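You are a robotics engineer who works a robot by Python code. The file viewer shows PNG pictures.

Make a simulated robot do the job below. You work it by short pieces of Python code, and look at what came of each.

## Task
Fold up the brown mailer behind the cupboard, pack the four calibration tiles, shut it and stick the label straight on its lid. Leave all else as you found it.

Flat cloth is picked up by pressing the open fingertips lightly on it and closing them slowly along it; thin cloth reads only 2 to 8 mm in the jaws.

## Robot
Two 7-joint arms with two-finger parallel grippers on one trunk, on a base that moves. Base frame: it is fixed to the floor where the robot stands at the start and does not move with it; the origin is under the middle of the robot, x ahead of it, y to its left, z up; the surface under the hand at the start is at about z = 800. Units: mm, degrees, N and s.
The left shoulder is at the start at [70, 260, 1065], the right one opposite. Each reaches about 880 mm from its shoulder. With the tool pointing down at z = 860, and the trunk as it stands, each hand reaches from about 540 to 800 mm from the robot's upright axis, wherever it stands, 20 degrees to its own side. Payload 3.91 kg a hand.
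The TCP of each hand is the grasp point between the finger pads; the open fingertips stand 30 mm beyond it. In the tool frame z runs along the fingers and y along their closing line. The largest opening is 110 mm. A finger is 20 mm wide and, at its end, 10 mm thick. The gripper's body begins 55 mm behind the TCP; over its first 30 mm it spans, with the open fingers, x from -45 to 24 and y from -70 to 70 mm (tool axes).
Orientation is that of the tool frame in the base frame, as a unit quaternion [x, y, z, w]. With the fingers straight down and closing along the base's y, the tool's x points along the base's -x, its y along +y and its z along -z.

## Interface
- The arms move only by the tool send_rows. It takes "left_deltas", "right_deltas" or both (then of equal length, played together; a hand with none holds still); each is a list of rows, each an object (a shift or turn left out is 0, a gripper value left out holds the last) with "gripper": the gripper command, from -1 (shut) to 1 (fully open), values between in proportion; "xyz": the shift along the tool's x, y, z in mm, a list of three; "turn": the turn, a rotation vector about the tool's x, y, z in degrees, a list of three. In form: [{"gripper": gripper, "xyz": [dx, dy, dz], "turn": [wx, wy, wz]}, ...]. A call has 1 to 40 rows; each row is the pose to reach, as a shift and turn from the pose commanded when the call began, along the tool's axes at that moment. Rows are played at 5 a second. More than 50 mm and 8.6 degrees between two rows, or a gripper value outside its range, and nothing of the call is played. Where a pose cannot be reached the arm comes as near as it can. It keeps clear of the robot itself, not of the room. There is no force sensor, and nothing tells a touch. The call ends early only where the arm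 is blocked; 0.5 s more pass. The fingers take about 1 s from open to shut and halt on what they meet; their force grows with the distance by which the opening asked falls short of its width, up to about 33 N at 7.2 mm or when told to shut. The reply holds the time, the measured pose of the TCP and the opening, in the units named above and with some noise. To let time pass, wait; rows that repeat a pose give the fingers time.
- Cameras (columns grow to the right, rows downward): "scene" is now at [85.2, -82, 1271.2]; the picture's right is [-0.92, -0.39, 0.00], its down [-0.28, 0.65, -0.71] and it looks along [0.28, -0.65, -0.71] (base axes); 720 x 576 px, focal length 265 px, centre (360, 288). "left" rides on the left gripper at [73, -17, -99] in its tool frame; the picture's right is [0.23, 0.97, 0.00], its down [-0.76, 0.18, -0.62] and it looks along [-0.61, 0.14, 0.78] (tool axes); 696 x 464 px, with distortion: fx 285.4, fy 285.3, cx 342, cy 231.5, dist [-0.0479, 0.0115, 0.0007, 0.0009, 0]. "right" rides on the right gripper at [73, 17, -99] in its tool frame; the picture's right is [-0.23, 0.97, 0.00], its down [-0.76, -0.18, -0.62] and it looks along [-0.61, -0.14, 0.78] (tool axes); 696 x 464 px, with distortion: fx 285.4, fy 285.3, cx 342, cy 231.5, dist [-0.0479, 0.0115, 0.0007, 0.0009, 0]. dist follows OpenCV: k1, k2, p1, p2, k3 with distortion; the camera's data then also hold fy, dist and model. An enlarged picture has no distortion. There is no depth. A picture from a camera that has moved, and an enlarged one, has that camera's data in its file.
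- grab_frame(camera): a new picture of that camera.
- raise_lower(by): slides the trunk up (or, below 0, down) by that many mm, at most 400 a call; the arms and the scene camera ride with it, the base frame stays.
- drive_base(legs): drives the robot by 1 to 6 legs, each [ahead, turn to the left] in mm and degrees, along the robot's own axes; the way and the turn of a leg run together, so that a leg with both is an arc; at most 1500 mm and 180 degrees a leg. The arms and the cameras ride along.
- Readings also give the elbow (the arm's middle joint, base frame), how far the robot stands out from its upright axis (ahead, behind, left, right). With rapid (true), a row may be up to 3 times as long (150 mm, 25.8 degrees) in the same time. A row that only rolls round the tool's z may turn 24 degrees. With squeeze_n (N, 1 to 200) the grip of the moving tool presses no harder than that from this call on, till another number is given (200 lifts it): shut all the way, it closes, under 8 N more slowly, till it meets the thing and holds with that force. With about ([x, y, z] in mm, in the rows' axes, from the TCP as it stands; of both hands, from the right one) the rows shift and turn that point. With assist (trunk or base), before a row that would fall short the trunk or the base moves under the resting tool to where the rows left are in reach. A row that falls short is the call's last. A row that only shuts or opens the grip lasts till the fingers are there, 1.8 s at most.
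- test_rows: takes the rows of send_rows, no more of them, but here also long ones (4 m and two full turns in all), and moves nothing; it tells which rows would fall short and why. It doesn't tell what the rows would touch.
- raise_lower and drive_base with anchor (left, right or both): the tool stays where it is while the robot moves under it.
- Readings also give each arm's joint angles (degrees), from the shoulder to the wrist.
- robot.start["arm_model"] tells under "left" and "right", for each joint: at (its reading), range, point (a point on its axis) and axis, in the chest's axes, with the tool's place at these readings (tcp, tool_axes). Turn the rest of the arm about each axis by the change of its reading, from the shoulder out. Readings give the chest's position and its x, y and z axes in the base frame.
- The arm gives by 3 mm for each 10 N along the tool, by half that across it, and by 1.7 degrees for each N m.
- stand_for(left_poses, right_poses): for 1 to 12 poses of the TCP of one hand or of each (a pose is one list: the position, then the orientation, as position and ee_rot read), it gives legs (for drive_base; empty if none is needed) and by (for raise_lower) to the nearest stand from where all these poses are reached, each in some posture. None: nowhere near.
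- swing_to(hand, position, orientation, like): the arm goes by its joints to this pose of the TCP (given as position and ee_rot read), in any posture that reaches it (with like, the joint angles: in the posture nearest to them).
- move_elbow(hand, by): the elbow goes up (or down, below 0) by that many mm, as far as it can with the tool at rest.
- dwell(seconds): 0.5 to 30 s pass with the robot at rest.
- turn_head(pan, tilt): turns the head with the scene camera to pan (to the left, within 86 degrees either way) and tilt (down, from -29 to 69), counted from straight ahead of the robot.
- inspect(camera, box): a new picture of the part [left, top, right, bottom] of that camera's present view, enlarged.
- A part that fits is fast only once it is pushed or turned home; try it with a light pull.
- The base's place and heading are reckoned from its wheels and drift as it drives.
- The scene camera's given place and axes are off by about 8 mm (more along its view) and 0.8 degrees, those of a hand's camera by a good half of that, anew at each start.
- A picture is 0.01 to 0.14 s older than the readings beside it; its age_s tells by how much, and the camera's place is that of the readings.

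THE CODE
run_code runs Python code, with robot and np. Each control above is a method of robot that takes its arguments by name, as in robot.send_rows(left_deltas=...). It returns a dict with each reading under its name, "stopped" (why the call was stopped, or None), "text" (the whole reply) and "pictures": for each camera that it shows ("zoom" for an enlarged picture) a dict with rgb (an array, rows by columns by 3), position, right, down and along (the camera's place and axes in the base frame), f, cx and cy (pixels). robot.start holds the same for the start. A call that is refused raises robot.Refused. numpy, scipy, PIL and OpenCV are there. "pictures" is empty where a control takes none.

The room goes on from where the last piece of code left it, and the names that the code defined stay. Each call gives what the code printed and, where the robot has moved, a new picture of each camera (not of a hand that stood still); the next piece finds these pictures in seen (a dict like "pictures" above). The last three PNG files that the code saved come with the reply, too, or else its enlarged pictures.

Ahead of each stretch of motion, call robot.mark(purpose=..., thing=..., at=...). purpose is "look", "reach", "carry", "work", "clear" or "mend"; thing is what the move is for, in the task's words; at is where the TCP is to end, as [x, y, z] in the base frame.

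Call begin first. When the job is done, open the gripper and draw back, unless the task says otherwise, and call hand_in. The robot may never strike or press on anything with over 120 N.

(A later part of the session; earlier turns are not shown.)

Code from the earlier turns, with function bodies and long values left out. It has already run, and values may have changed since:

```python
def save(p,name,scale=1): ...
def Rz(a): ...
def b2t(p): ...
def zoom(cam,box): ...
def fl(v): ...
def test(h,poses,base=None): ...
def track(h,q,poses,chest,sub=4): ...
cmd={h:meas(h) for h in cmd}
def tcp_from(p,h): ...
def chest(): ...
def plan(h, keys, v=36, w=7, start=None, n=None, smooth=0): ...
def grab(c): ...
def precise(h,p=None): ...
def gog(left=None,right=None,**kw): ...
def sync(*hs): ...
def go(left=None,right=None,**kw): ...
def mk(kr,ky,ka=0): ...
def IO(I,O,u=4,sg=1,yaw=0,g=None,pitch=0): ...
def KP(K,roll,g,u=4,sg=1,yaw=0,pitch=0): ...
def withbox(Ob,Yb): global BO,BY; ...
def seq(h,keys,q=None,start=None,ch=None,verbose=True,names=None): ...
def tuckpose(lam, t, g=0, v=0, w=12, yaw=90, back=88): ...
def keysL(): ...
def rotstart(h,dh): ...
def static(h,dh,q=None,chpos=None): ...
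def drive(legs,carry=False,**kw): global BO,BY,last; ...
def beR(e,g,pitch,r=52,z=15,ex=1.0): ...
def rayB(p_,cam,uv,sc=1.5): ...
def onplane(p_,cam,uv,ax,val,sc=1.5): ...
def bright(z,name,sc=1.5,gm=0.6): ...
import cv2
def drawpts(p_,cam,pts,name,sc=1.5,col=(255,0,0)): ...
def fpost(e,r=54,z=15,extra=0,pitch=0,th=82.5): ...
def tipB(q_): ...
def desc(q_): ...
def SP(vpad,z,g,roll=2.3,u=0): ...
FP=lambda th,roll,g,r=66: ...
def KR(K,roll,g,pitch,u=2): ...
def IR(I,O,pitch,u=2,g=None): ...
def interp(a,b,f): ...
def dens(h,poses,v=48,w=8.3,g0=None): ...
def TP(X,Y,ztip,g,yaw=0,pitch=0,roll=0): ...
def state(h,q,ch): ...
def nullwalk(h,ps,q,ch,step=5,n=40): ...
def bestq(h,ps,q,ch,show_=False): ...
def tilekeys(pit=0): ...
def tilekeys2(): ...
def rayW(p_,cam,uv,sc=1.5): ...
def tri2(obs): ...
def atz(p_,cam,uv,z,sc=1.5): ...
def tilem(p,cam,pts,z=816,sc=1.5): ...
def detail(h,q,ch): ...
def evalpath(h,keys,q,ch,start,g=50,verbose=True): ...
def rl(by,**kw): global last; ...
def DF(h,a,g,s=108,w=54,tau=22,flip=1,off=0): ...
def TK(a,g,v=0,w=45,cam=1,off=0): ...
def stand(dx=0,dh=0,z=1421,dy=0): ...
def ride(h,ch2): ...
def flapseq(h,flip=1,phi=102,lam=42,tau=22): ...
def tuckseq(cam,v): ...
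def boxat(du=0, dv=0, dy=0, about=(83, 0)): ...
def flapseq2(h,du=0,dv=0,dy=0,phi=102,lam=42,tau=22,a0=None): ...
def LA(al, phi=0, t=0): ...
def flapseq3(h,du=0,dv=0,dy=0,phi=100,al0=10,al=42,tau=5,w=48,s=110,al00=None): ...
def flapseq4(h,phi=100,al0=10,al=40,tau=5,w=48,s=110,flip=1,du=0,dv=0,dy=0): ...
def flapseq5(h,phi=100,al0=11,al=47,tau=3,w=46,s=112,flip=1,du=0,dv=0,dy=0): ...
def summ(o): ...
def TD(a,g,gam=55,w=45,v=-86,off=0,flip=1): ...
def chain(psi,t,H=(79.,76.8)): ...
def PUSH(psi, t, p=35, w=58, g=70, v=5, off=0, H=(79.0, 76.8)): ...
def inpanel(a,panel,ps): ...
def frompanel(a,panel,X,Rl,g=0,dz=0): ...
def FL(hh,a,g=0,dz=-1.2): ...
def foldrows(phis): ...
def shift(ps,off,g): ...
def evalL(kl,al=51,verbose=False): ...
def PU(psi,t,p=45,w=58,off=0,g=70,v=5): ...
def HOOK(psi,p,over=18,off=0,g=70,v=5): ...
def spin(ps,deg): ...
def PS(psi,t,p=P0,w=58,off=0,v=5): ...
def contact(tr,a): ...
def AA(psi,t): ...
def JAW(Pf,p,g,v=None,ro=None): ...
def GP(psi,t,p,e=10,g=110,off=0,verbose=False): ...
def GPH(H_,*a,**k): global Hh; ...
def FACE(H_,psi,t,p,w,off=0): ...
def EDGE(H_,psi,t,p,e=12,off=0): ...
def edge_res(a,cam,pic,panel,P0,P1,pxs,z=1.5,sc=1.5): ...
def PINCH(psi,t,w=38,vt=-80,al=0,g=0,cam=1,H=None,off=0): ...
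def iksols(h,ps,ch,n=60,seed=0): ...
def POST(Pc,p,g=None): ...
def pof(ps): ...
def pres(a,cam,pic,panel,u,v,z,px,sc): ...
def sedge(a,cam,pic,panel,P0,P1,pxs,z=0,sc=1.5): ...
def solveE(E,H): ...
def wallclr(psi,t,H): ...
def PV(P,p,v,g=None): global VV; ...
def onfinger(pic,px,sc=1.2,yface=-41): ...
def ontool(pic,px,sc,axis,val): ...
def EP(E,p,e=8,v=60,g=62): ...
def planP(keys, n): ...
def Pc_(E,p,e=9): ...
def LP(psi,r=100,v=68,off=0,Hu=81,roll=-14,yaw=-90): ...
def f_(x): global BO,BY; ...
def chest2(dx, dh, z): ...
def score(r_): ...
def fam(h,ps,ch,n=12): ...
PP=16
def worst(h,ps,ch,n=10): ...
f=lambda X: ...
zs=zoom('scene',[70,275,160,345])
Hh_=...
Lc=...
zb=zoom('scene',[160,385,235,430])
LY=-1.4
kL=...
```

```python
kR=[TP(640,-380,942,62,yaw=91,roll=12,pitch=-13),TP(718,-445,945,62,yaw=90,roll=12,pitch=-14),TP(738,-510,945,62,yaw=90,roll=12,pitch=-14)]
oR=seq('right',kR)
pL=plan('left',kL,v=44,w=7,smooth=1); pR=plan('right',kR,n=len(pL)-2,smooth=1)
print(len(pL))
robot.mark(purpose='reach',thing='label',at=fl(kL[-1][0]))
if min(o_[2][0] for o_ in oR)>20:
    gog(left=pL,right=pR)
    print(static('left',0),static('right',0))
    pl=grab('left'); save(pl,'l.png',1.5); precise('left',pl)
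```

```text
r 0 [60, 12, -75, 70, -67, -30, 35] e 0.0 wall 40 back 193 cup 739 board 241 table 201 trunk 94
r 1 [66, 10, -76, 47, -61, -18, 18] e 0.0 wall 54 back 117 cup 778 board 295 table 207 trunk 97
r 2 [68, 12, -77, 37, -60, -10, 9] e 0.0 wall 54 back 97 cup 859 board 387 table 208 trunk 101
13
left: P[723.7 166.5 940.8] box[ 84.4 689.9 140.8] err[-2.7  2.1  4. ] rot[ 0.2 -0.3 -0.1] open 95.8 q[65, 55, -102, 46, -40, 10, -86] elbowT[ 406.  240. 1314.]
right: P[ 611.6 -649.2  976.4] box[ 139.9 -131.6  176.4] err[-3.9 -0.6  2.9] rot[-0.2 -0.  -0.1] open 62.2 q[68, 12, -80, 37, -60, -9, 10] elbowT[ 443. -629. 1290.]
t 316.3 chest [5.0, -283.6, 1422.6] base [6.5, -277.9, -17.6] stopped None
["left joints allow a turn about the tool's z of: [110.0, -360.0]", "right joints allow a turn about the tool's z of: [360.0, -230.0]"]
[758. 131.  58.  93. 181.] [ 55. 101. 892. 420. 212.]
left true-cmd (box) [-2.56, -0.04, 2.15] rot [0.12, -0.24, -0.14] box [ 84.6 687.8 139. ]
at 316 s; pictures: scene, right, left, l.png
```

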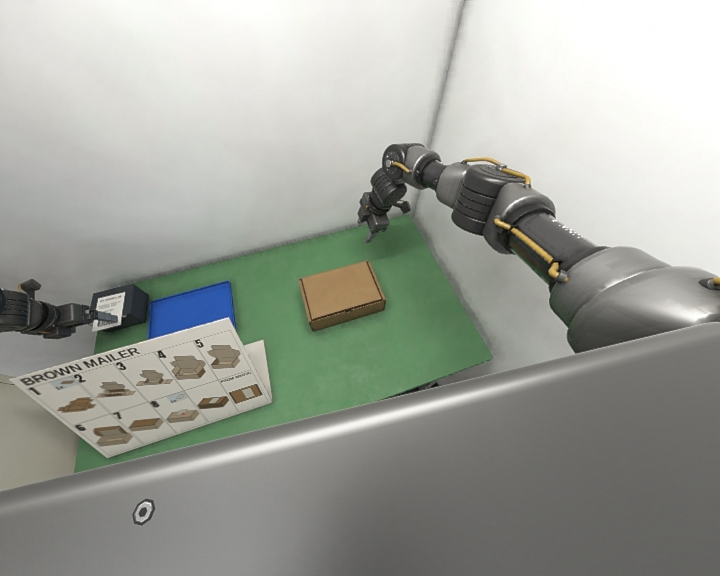

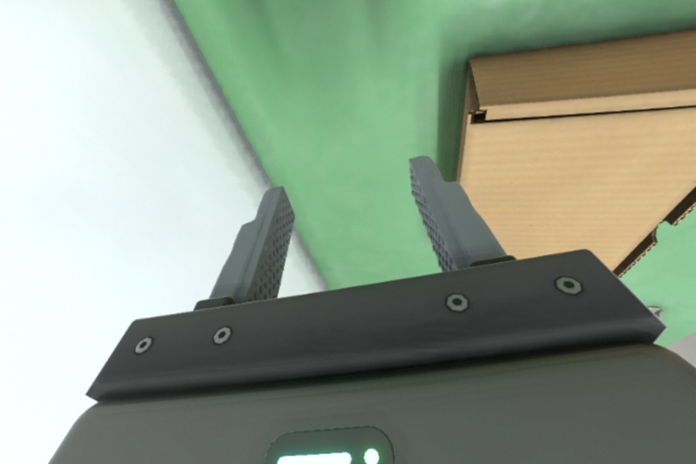

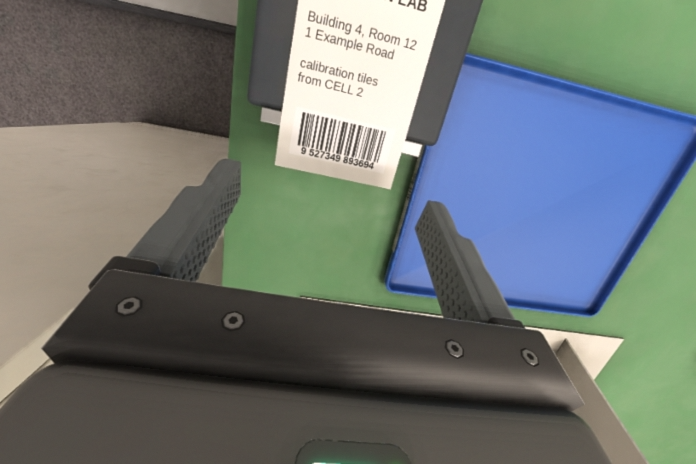

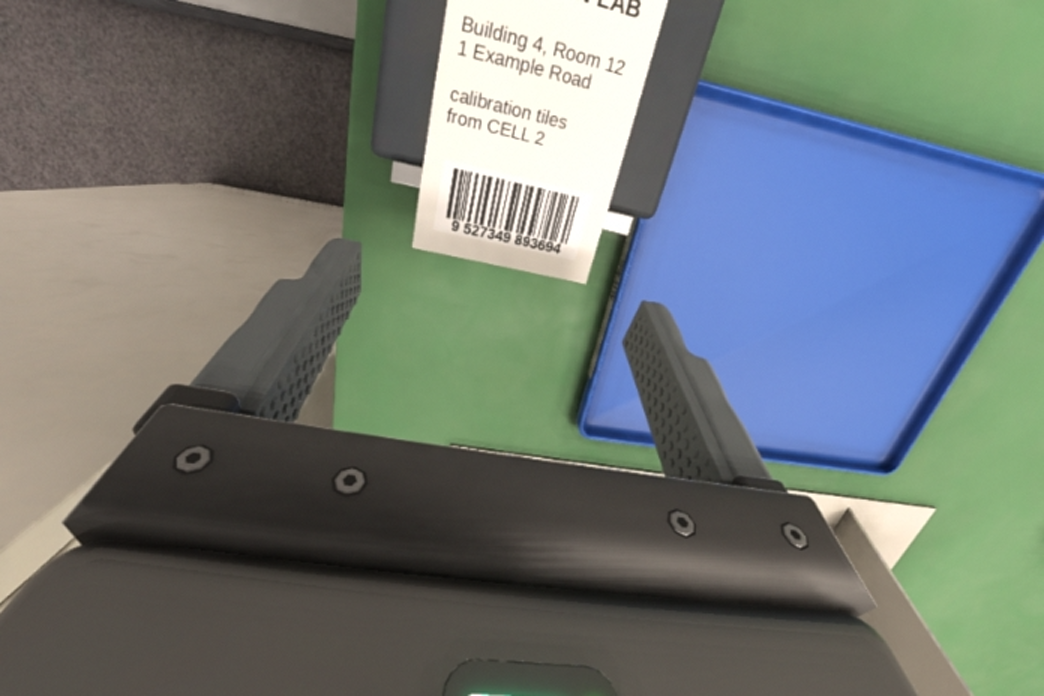

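```python
zA=zoom('left',[245,90,435,216]); save(zA,'a.png',1.5)
zS=zoom('scene',[80,282,140,338]); save(zS,'b.png',1.3)
zB=zoom('left',[270,0,460,126]); save(zB,'c.png',1.5)
```

```text
at 316 s; pictures: a.png, b.png, c.png
```

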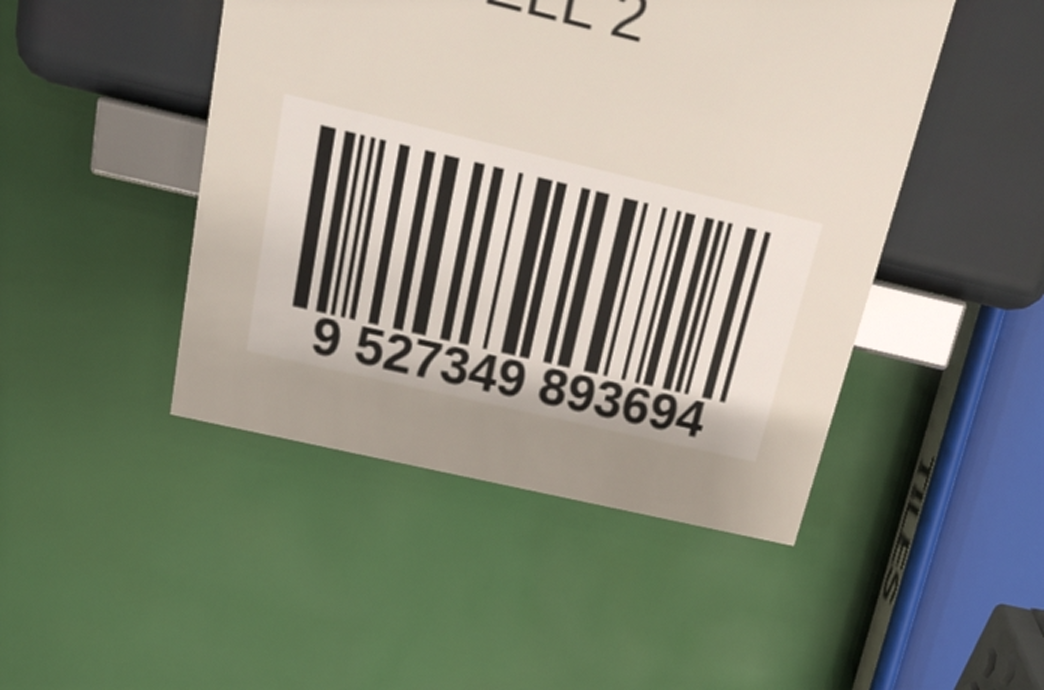

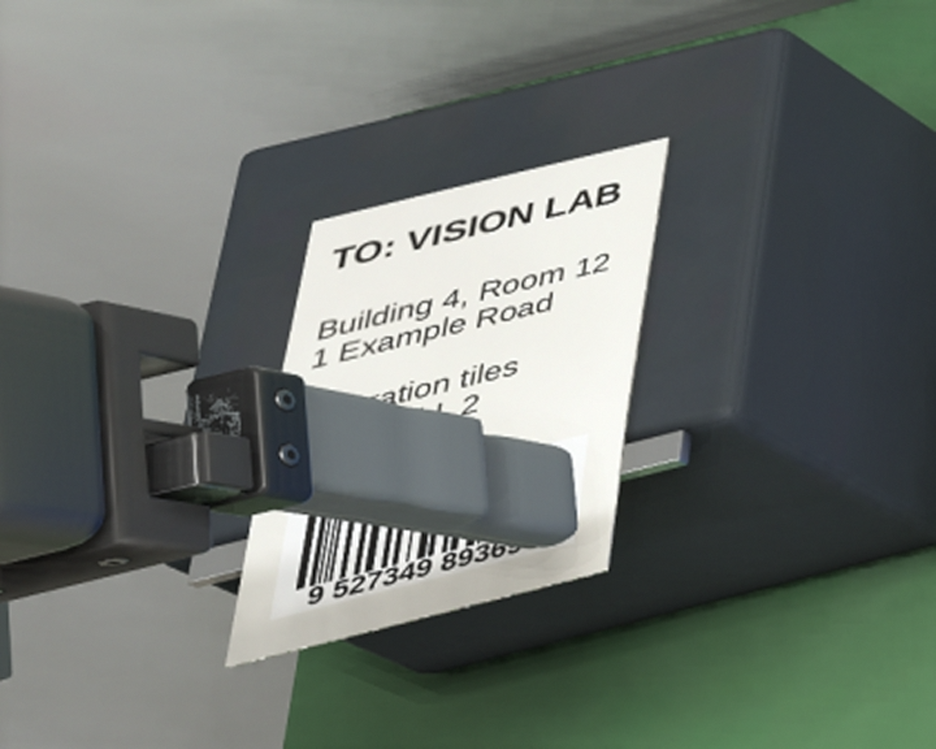

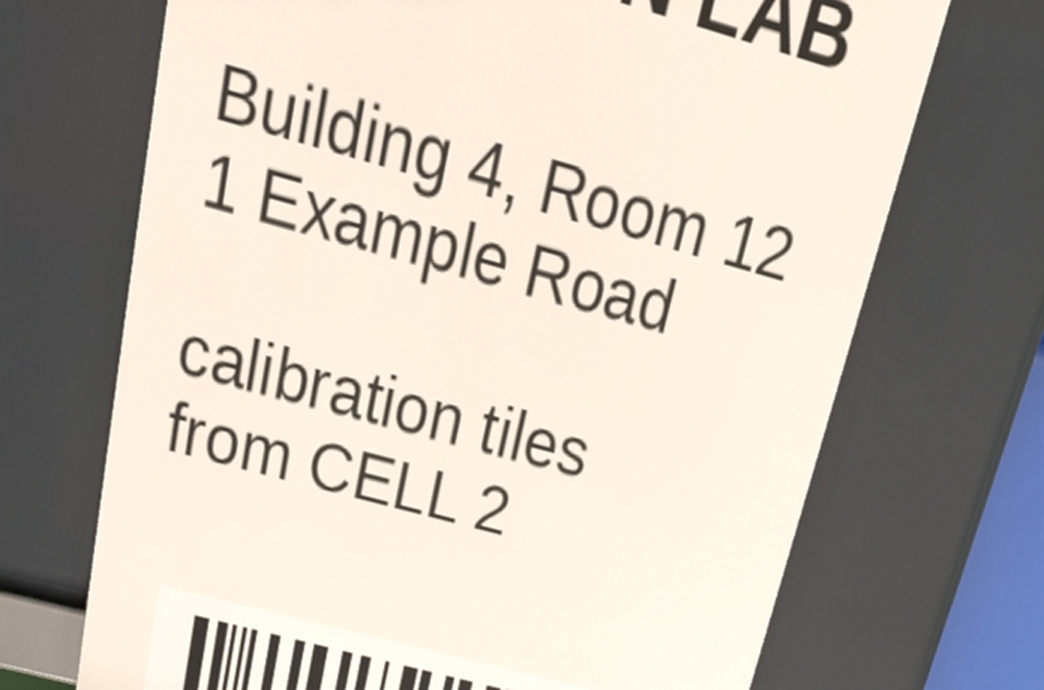

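```python
for nm,obs in dict(FL=[(zA,'left',(171,414),1.5),(zS,'scene',(225,666),1.3)],FR=[(zA,'left',(794,546),1.5),(zS,'scene',(608,570),1.3)],barR=[(zA,'left',(945,368),1.5),(zS,'scene',(684,459),1.3)],barL=[(zA,'left',(92,172),1.5),(zS,'scene',(189,583),1.3)]).items():
    X,e=tri2(obs); print(nm,b2t(X).round(1),round(e,1))
for z in(874,876,878):
    Pt={k:b2t(atz(p_,'left',px,z,1.5)) for k,(p_,px) in dict(FL=(zA,(171,414)),FR=(zA,(794,546)),L2=(zB,(167,0)),R2=(zB,(951,0)),bL=(zA,(197,194)),bR=(zA,(855,346))).items()}
    print(z,{k:v[:2].round(1).tolist() for k,v in Pt.items()},'w',np.linalg.norm(Pt['FL']-Pt['FR']).round(1),'yaw',[round(np.degrees(np.arctan2(*(Pt[b_]-Pt[a_])[1::-1])),2) for a_,b_ in(('FL','L2'),('FR','R2'),('FR','FL'))])
P,Rm=tcp_from(zA if 0 else pl,'left')
for y in(-48,48):
    print([b2t(P+Rm@np.array([x,y,30])).round(1) for x in(-10,10)])
# same fingertip seen by the scene camera: offset between the two cameras
drawpts(zS,'scene',[P+Rm@np.array([x,y,z]) for x in(-10,10) for y in(-48,48,57,-57) for z in(30,)],'b.png',sc=1.3)
```

```text
FL [689.  340.3 876.5] 0.4
FR [686.8 264.9 875.8] 0.1
barR [710.8 252.3 874.9] 0.1
barL [713.1 351.2 876. ] 0.3
874 {'FL': [688.8, 340.3], 'FR': [686.6, 264.3], 'L2': [777.3, 338.1], 'R2': [793.9, 261.2], 'bL': [713.2, 340.0], 'bR': [711.0, 263.3]} w 76.1 yaw [np.float64(-1.43), np.float64(-1.63), np.float64(88.33)]
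876 {'FL': [689.2, 340.0], 'FR': [687.0, 264.8], 'L2': [776.8, 337.8], 'R2': [793.2, 261.8], 'bL': [713.3, 339.7], 'bR': [711.2, 263.9]} w 75.2 yaw [np.float64(-1.43), np.float64(-1.63), np.float64(88.33)]
878 {'FL': [689.6, 339.8], 'FR': [687.4, 265.4], 'L2': [776.2, 337.6], 'R2': [792.4, 262.4], 'bL': [713.4, 339.4], 'bR': [711.3, 264.5]} w 74.4 yaw [np.float64(-1.43), np.float64(-1.63), np.float64(88.33)]
[array([677.2, 351.3, 907.8]), array([696.4, 350.7, 913.4])]
[array([674.7, 255.3, 907. ]), array([693.9, 254.8, 912.6])]
at 316 s; pictures: b.png
```

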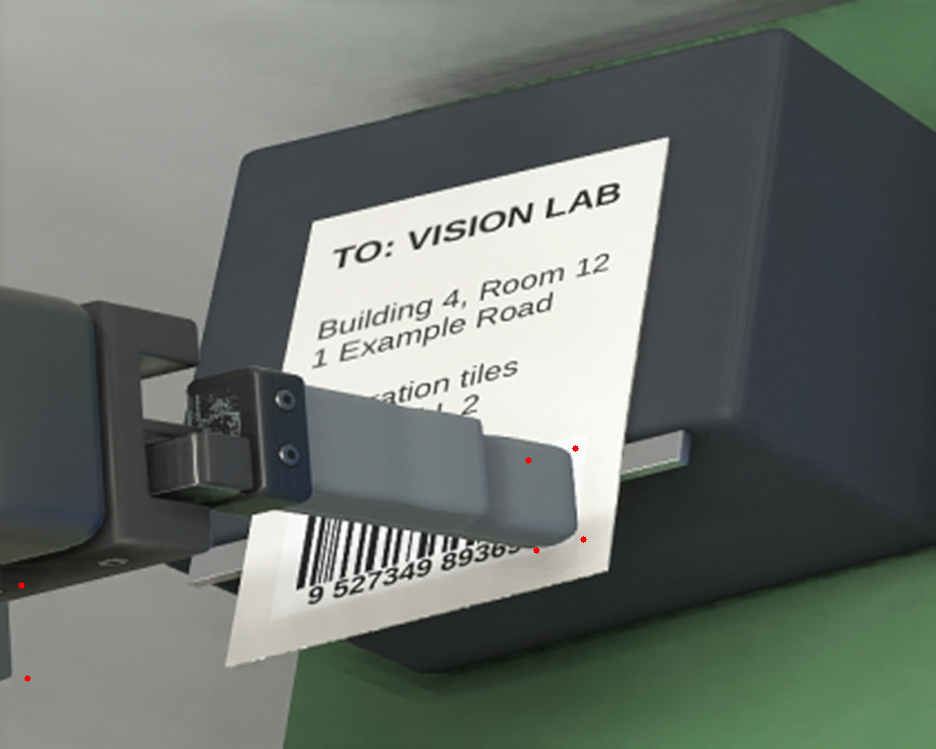

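```python
sync('left')
LY=-1.6
gp=TP(699,302.2,870.5,86,yaw=180+LY,pitch=-PP)
ps=plan('left',[TP(696.5,302.3,888,90,yaw=180+LY,pitch=-PP),gp],n=4)
robot.mark(purpose='reach',thing='label',at=fl(gp[0]))
gog(left=ps)
pl=grab('left'); P,Rm=precise('left',pl)
for y in(-43,43): print([b2t(P+Rm@np.array([x,y,30])).round(1) for x in(-10,10)])
print(static('left',0))
zA=zoom('left',[220,120,470,286]); save(zA,'a.png',1.5)
zS=zoom('scene',[80,282,140,338]); save(zS,'b.png',1.3)
```

```text
left: P[737.1 162.2 898.9] box[ 98.4 688.4  98.9] err[ 0.3  1.3 -0.4] rot[-0.  -0.2  0. ] open 85.8 q[61, 45, -108, 26, -34, 22, -86] elbowT[ 433.  190. 1273.]
right: P[ 611.9 -649.1  976.3] box[ 140.2 -131.4  176.3] err[-3.7 -0.4  2.8] rot[-0.1  0.  -0.3] open 62.2 q[69, 12, -80, 38, -60, -9, 10] elbowT[ 446. -631. 1285.]
t 317.6 chest [4.3, -281.9, 1422.0] base [6.5, -277.9, -17.6] stopped None
["left joints allow a turn about the tool's z of: [120.0, -270.0]"]
left true-cmd (box) [-1.09, 1.03, -0.07] rot [-0.17, 0.17, 0.03] box [ 97.1 688.2  99.3]
[array([689.4, 346.4, 867.9]), array([708.6, 345.9, 873.3])]
[array([687.1, 260.4, 867.5]), array([706.3, 259.9, 872.9])]
[744. 119.  71.  90. 142.]
at 318 s; pictures: scene, left, a.png, b.png
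```

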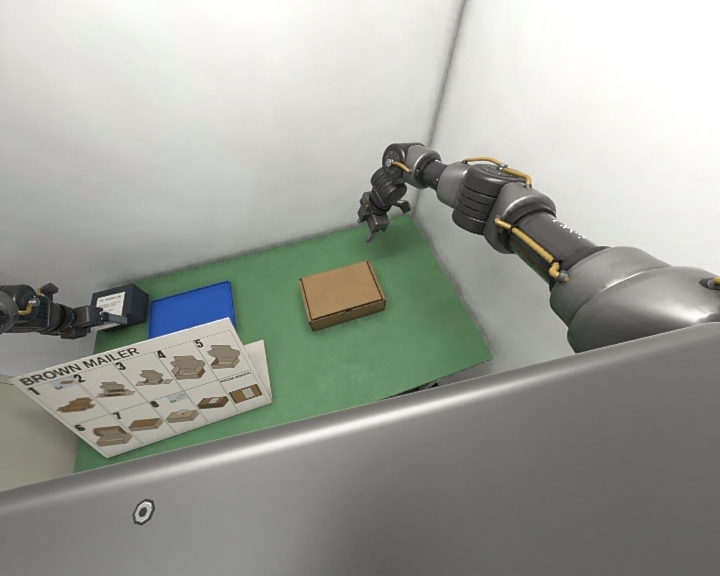

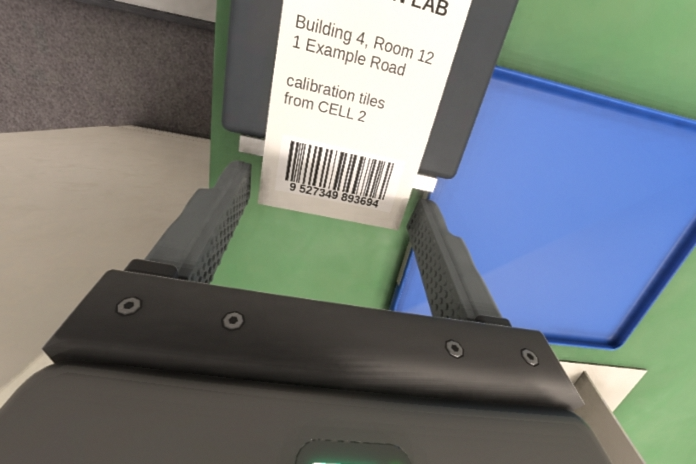

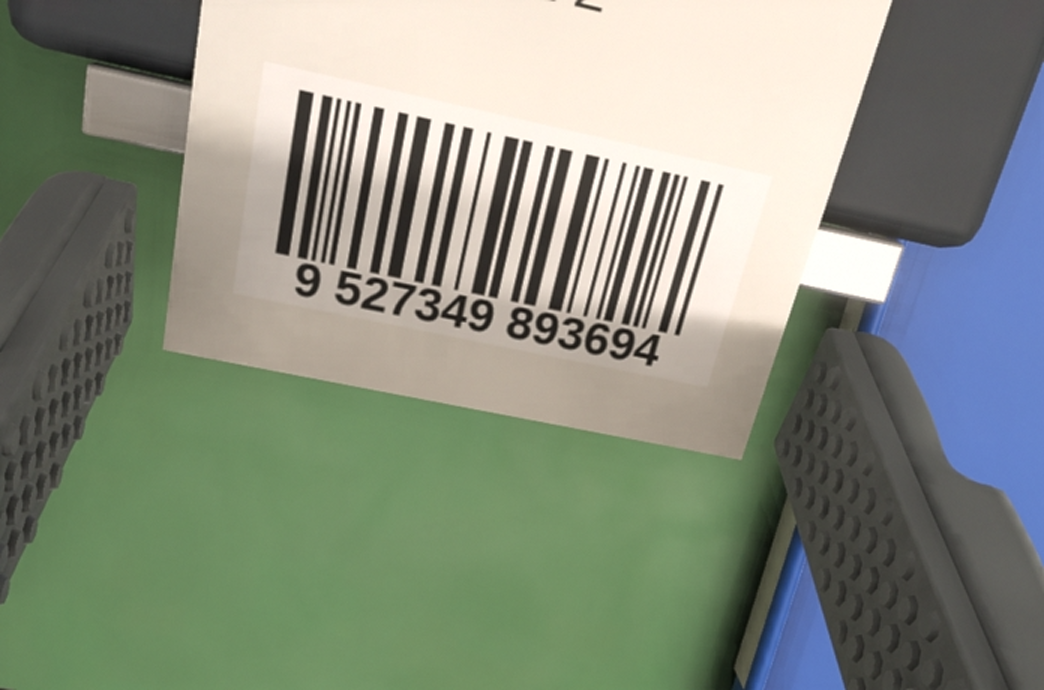

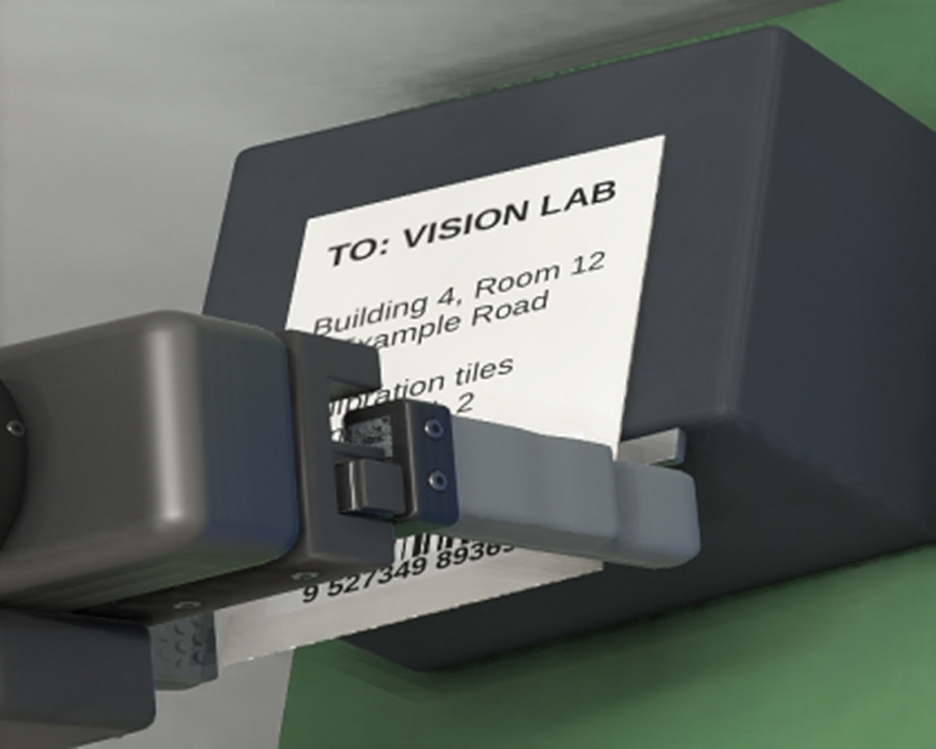

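```python
for z in(872,874,876,878):
    Pt={k:atz(zA,'left',px,z,1.5) for k,px in dict(FL=(164,349),FR=(742,460),bL=(183,152),bR=(801,286)).items()}
    print(z,'w',np.linalg.norm(Pt['FL']-Pt['FR']).round(2),{k:(Rm.T@(v-P)).round(1).tolist() for k,v in Pt.items()})
for nm,obs in dict(FR=[(zA,'left',(742,460),1.5),(zS,'scene',(603,570),1.3)]).items():
    X,e=tri2(obs); print(nm,b2t(X).round(1),round(e,1))
def ontoolL(pic,px,sc,axis,val):
    o,d=rayW(pic,'left',px,sc); o=Rm.T@(o-P); d=Rm.T@d; k=(val-o[axis])/d[axis]; return (o+k*d).round(1)
print('pad corners',ontoolL(zA,(832,329),1.5,0,10),ontoolL(zA,(774,441),1.5,0,-10),ontoolL(zA,(135,185),1.5,0,10),ontoolL(zA,(131,313),1.5,0,-10))
```

```text
872 w 77.31 {'FL': [-10.8, -38.4, 25.5], 'FR': [-11.1, 38.9, 25.0], 'bL': [13.1, -38.8, 32.2], 'bR': [12.7, 39.3, 31.8]}
874 w 76.23 {'FL': [-9.5, -38.0, 23.7], 'FR': [-9.8, 38.2, 23.3], 'bL': [14.0, -38.4, 30.4], 'bR': [13.6, 38.5, 29.9]}
876 w 75.16 {'FL': [-8.3, -37.7, 22.0], 'FR': [-8.6, 37.4, 21.6], 'bL': [14.9, -38.1, 28.6], 'bR': [14.5, 37.8, 28.1]}
878 w 74.08 {'FL': [-7.1, -37.4, 20.3], 'FR': [-7.3, 36.7, 19.8], 'bL': [15.8, -37.8, 26.8], 'bR': [15.5, 37.0, 26.3]}
FR [686.3 265.5 875.4] 0.3
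pad corners [10.  43.7 27.3] [-10.   44.   29.4] [ 10.  -43.1  27.6] [-10.  -43.8  30.9]
at 318 s; pictures: none, as the robot has not moved
```

```python
robot.mark(purpose='reach',thing='label',at=fl(cmd['left'][0]))
rr=go(left=[(cmd['left'][0],cmd['left'][1],0)],squeeze_n=6)
pl=grab('left'); P,Rm=precise('left',pl)
zA=zoom('left',[220,120,470,286]); save(zA,'a.png',1.5)
zS=zoom('scene',[80,282,140,338]); save(zS,'b.png',1.3)
```

```text
left: P[737.4 162.7 899.2] box[ 98.6 689.   99.2] err[ 0.5  1.8 -0.1] rot[-0.1 -0.   0. ] open 76.2 q[61, 44, -108, 25, -34, 23, -86] elbowT[ 432.  187. 1270.]
right: P[ 611.5 -648.1  977.1] box[ 139.6 -130.5  177.1] err[-4.3  0.5  3.6] rot[-0.2 -0.  -0.1] open 62.2 q[69, 12, -80, 38, -60, -9, 10] elbowT[ 445. -628. 1290.]
t 319.2 chest [3.8, -281.5, 1422.0] base [6.5, -277.9, -17.6] stopped None
["left joints allow a turn about the tool's z of: [120.0, -270.0]"]
left true-cmd (box) [-0.04, 1.66, -0.18] rot [-0.1, 0.05, 0.01] box [ 98.1 688.8  99.2]
at 319 s; pictures: scene, left, a.png, b.png
```

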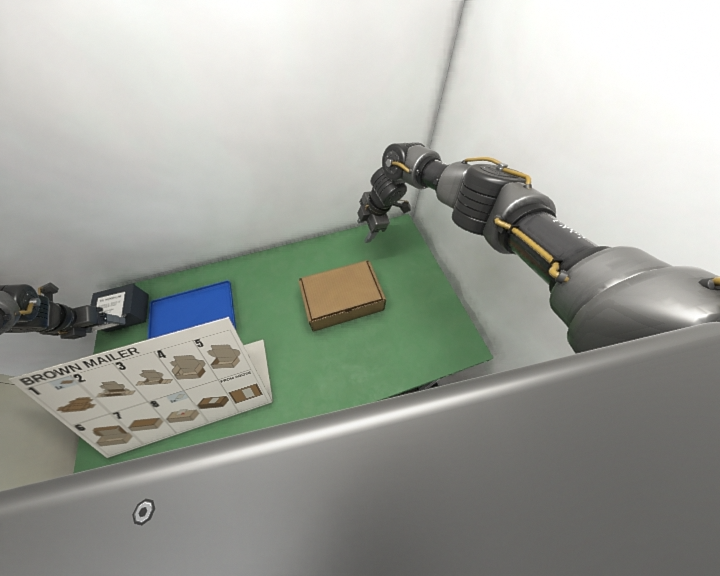

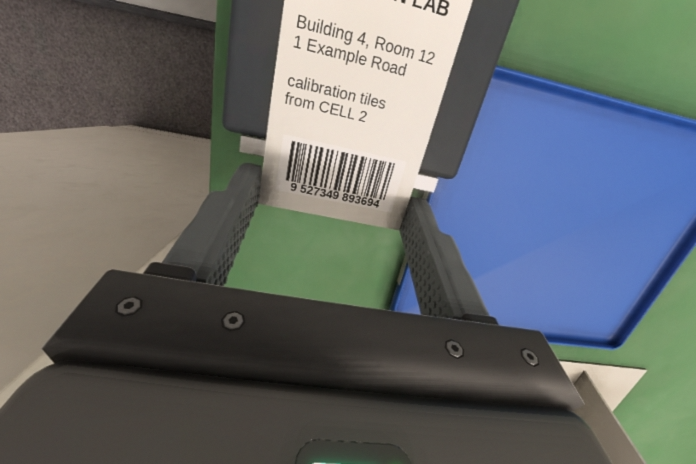

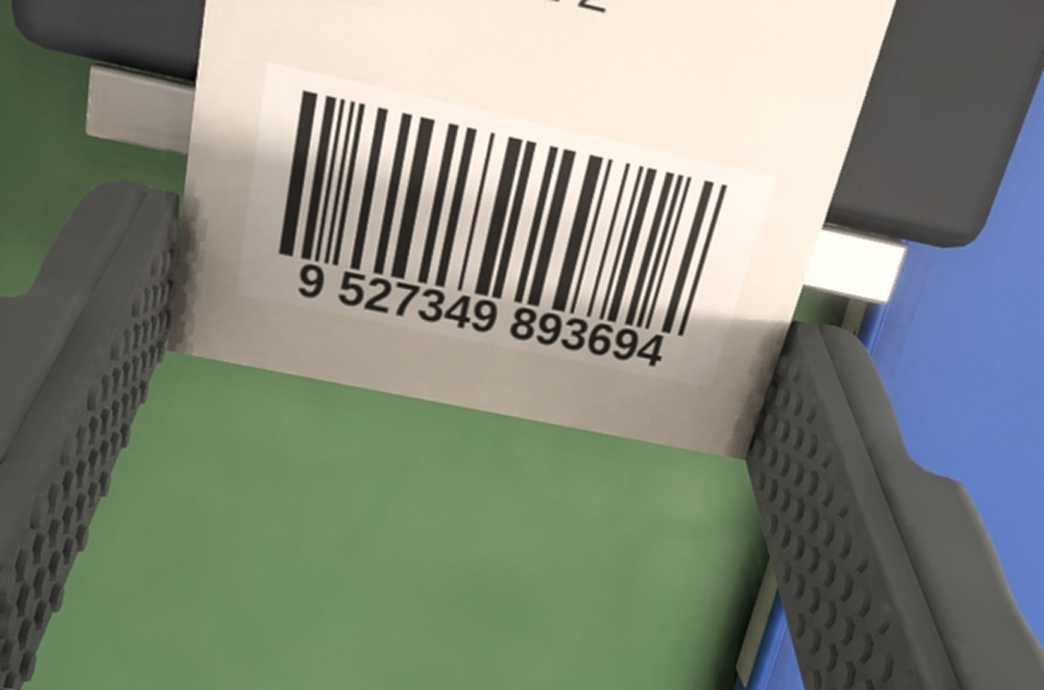

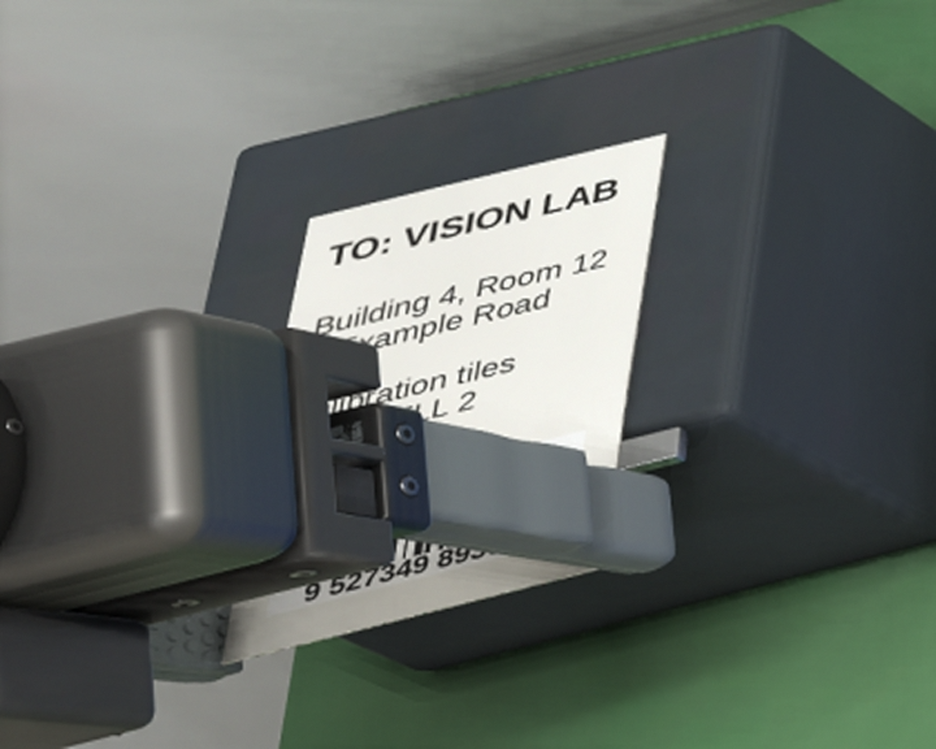

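```python
ax=Rz(-11.3+LY)@np.array([1.,0,0]); P0c,R0c=cmd['left']
ps=[(P0c-ax*d+np.array([0,0,z]),R0c,0) for d,z in[(0,0),(4,0.3),(10,0.8),(17,1.5)]]
robot.mark(purpose='work',thing='label',at=fl(ps[-1][0]))
rr=gog(left=ps,squeeze_n=12)
pl=grab('left'); P,Rm=precise('left',pl)
zA=zoom('left',[220,120,470,286]); save(zA,'a.png',1.5)
zS=zoom('scene',[80,282,140,338]); save(zS,'b.png',1.3)
```

```text
left: P[720.3 165.9 901.4] box[ 81.2 688.6 101.4] err[0.1 1.1 0.6] rot[-0.3 -0.1  0.1] open 55.9 q[61, 51, -105, 38, -35, 15, -85] elbowT[ 413.  221. 1284.]
right: P[ 611.8 -648.   977.1] box[ 139.9 -130.4  177.1] err[-4.   0.7  3.6] rot[-0.2 -0.  -0.1] open 62.2 q[69, 12, -80, 38, -60, -9, 10] elbowT[ 445. -628. 1290.]
t 320.6 chest [4.8, -280.9, 1421.2] base [6.5, -277.9, -17.6] stopped None
["left joints allow a turn about the tool's z of: [110.0, -360.0]"]
left true-cmd (box) [-2.1, 0.62, 0.9] rot [-0.39, 0.05, 0.19] box [ 79.  688.1 101.7]
at 321 s; pictures: scene, left, a.png, b.png
```

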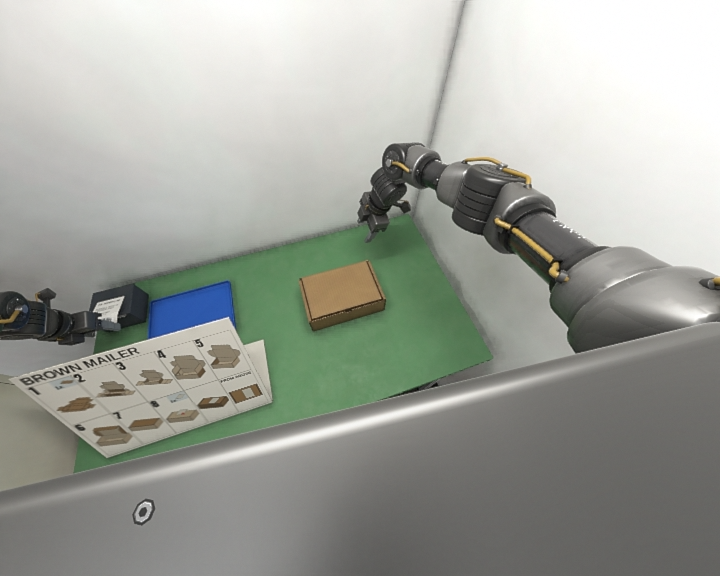

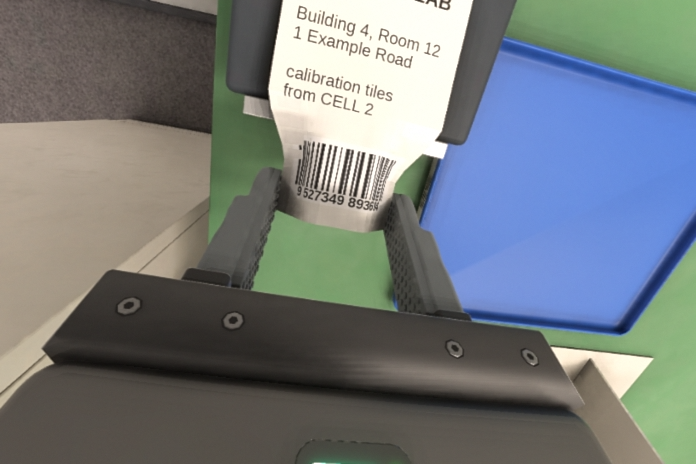

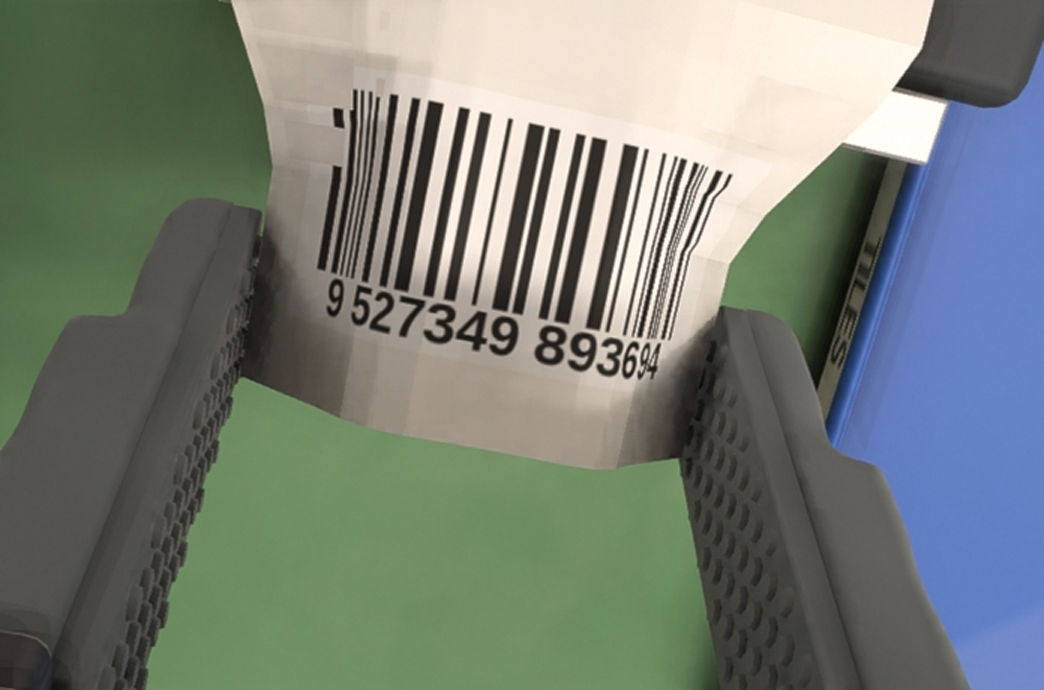

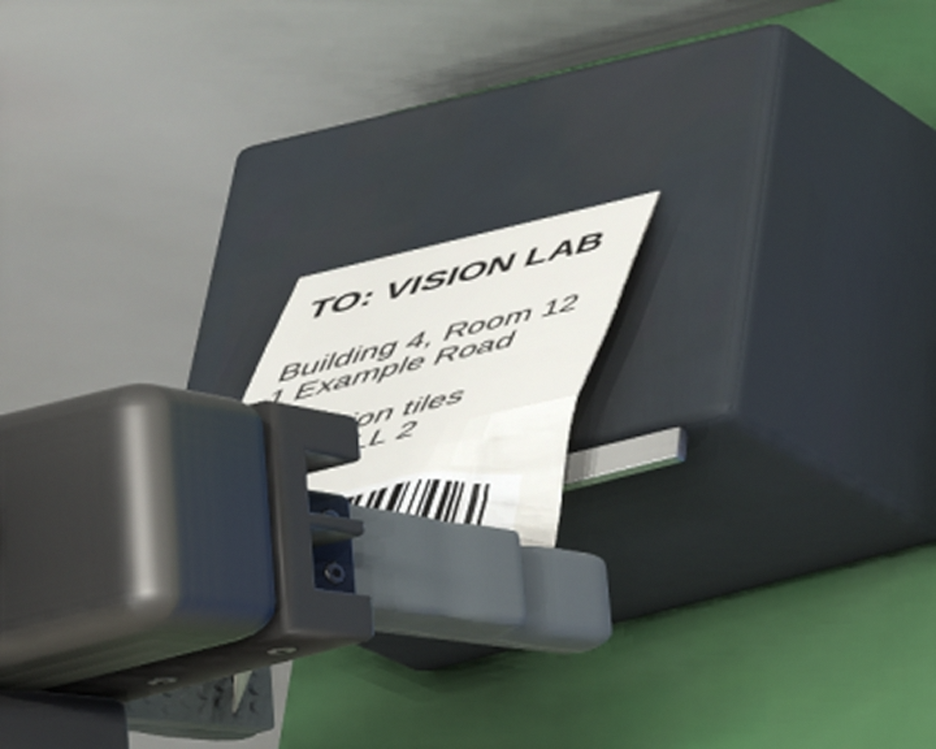

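```python
robot.mark(purpose='mend',thing='label',at=fl(cmd['left'][0]))
rr=go(left=[(cmd['left'][0],cmd['left'][1],0)]*2,squeeze_n=4)
pl=grab('left'); P,Rm=precise('left',pl)
zA=zoom('left',[220,120,470,286]); save(zA,'a.png',1.5)
zS=zoom('scene',[80,282,140,338]); save(zS,'b.png',1.3)
```

```text
left: P[720.3 165.7 901.4] box[ 81.3 688.4 101.4] err[0.1 1.  0.6] rot[-0.3 -0.1  0.1] open 42.1 q[61, 51, -105, 38, -35, 15, -85] elbowT[ 413.  221. 1284.]
right: P[ 611.7 -648.1  977.1] box[ 139.8 -130.5  177.1] err[-4.1  0.5  3.6] rot[-0.2 -0.  -0.1] open 62.2 q[69, 12, -80, 38, -60, -9, 10] elbowT[ 445. -629. 1288.]
t 321.5 chest [4.7, -281.0, 1421.2] base [6.5, -277.9, -17.6] stopped None
["left joints allow a turn about the tool's z of: [110.0, -360.0]"]
left true-cmd (box) [-1.99, 0.45, 0.9] rot [-0.34, 0.08, 0.19] box [ 79.2 687.9 101.7]
at 321 s; pictures: scene, left, a.png, b.png
```

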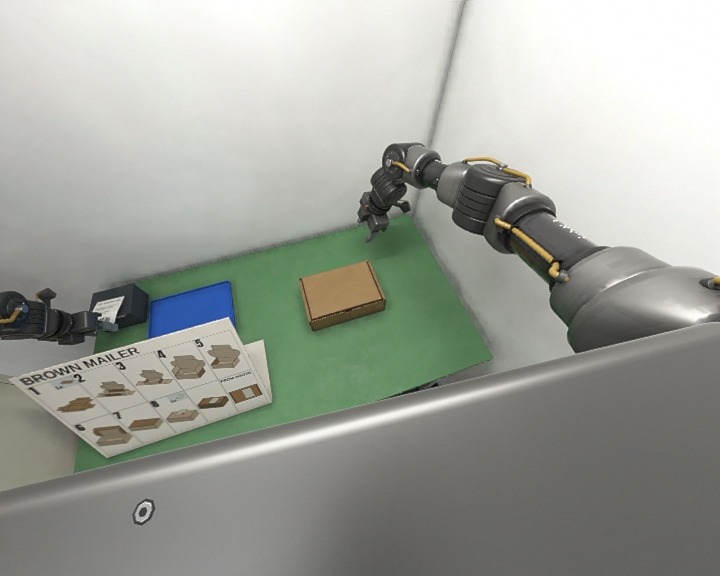

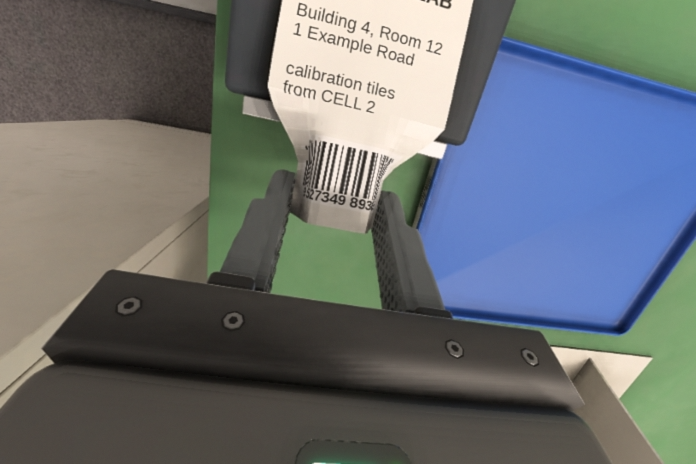

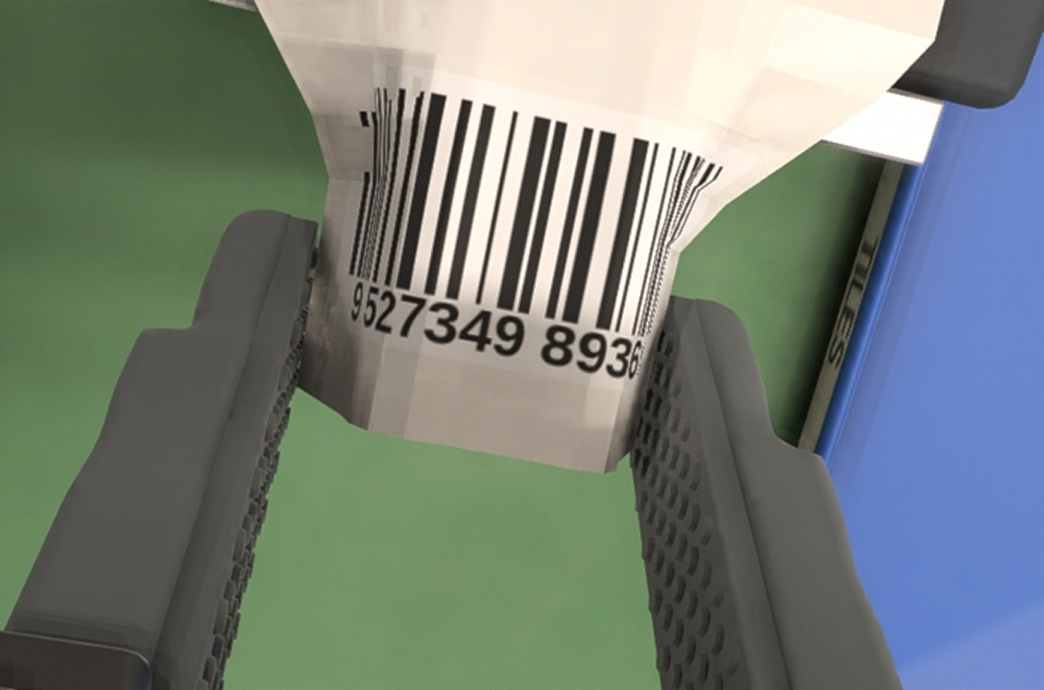

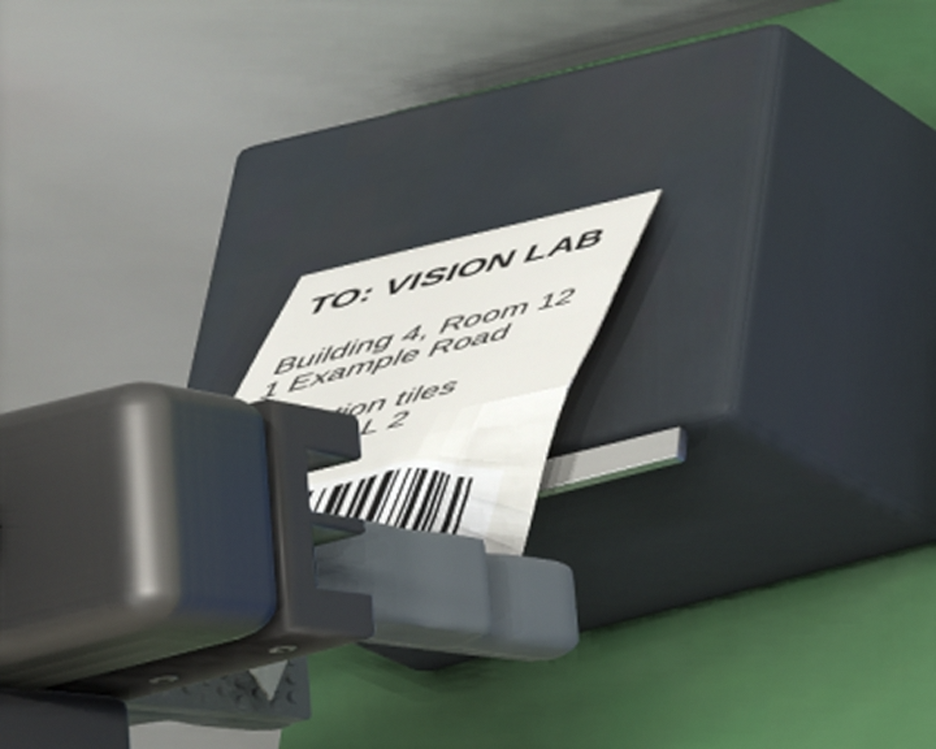

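```python
rr=go(left=[(cmd['left'][0],cmd['left'][1],g) for g in(46,50,54,58,62,66)])
pl=grab('left'); P,Rm=precise('left',pl)
zA=zoom('left',[220,120,470,286]); save(zA,'a.png',1.5)
zS=zoom('scene',[80,282,140,338]); save(zS,'b.png',1.3)
```

```text
left: P[720.4 165.9 901.4] box[ 81.3 688.7 101.4] err[0.2 1.2 0.6] rot[-0.1 -0.   0. ] open 66.2 q[61, 51, -105, 38, -35, 15, -85] elbowT[ 413.  221. 1284.]
right: P[ 611.7 -648.   977.1] box[ 139.8 -130.4  177.1] err[-4.1  0.6  3.6] rot[-0.2 -0.  -0.1] open 62.2 q[69, 12, -80, 38, -60, -9, 10] elbowT[ 448. -629. 1288.]
t 323.1 chest [4.8, -281.0, 1421.2] base [6.5, -277.9, -17.6] stopped None
["left joints allow a turn about the tool's z of: [110.0, -360.0]"]
left true-cmd (box) [-1.49, 1.65, 0.48] rot [-0.05, 0.02, 0.14] box [ 79.7 689.1 101.3]
at 323 s; pictures: scene, left, a.png, b.png
```

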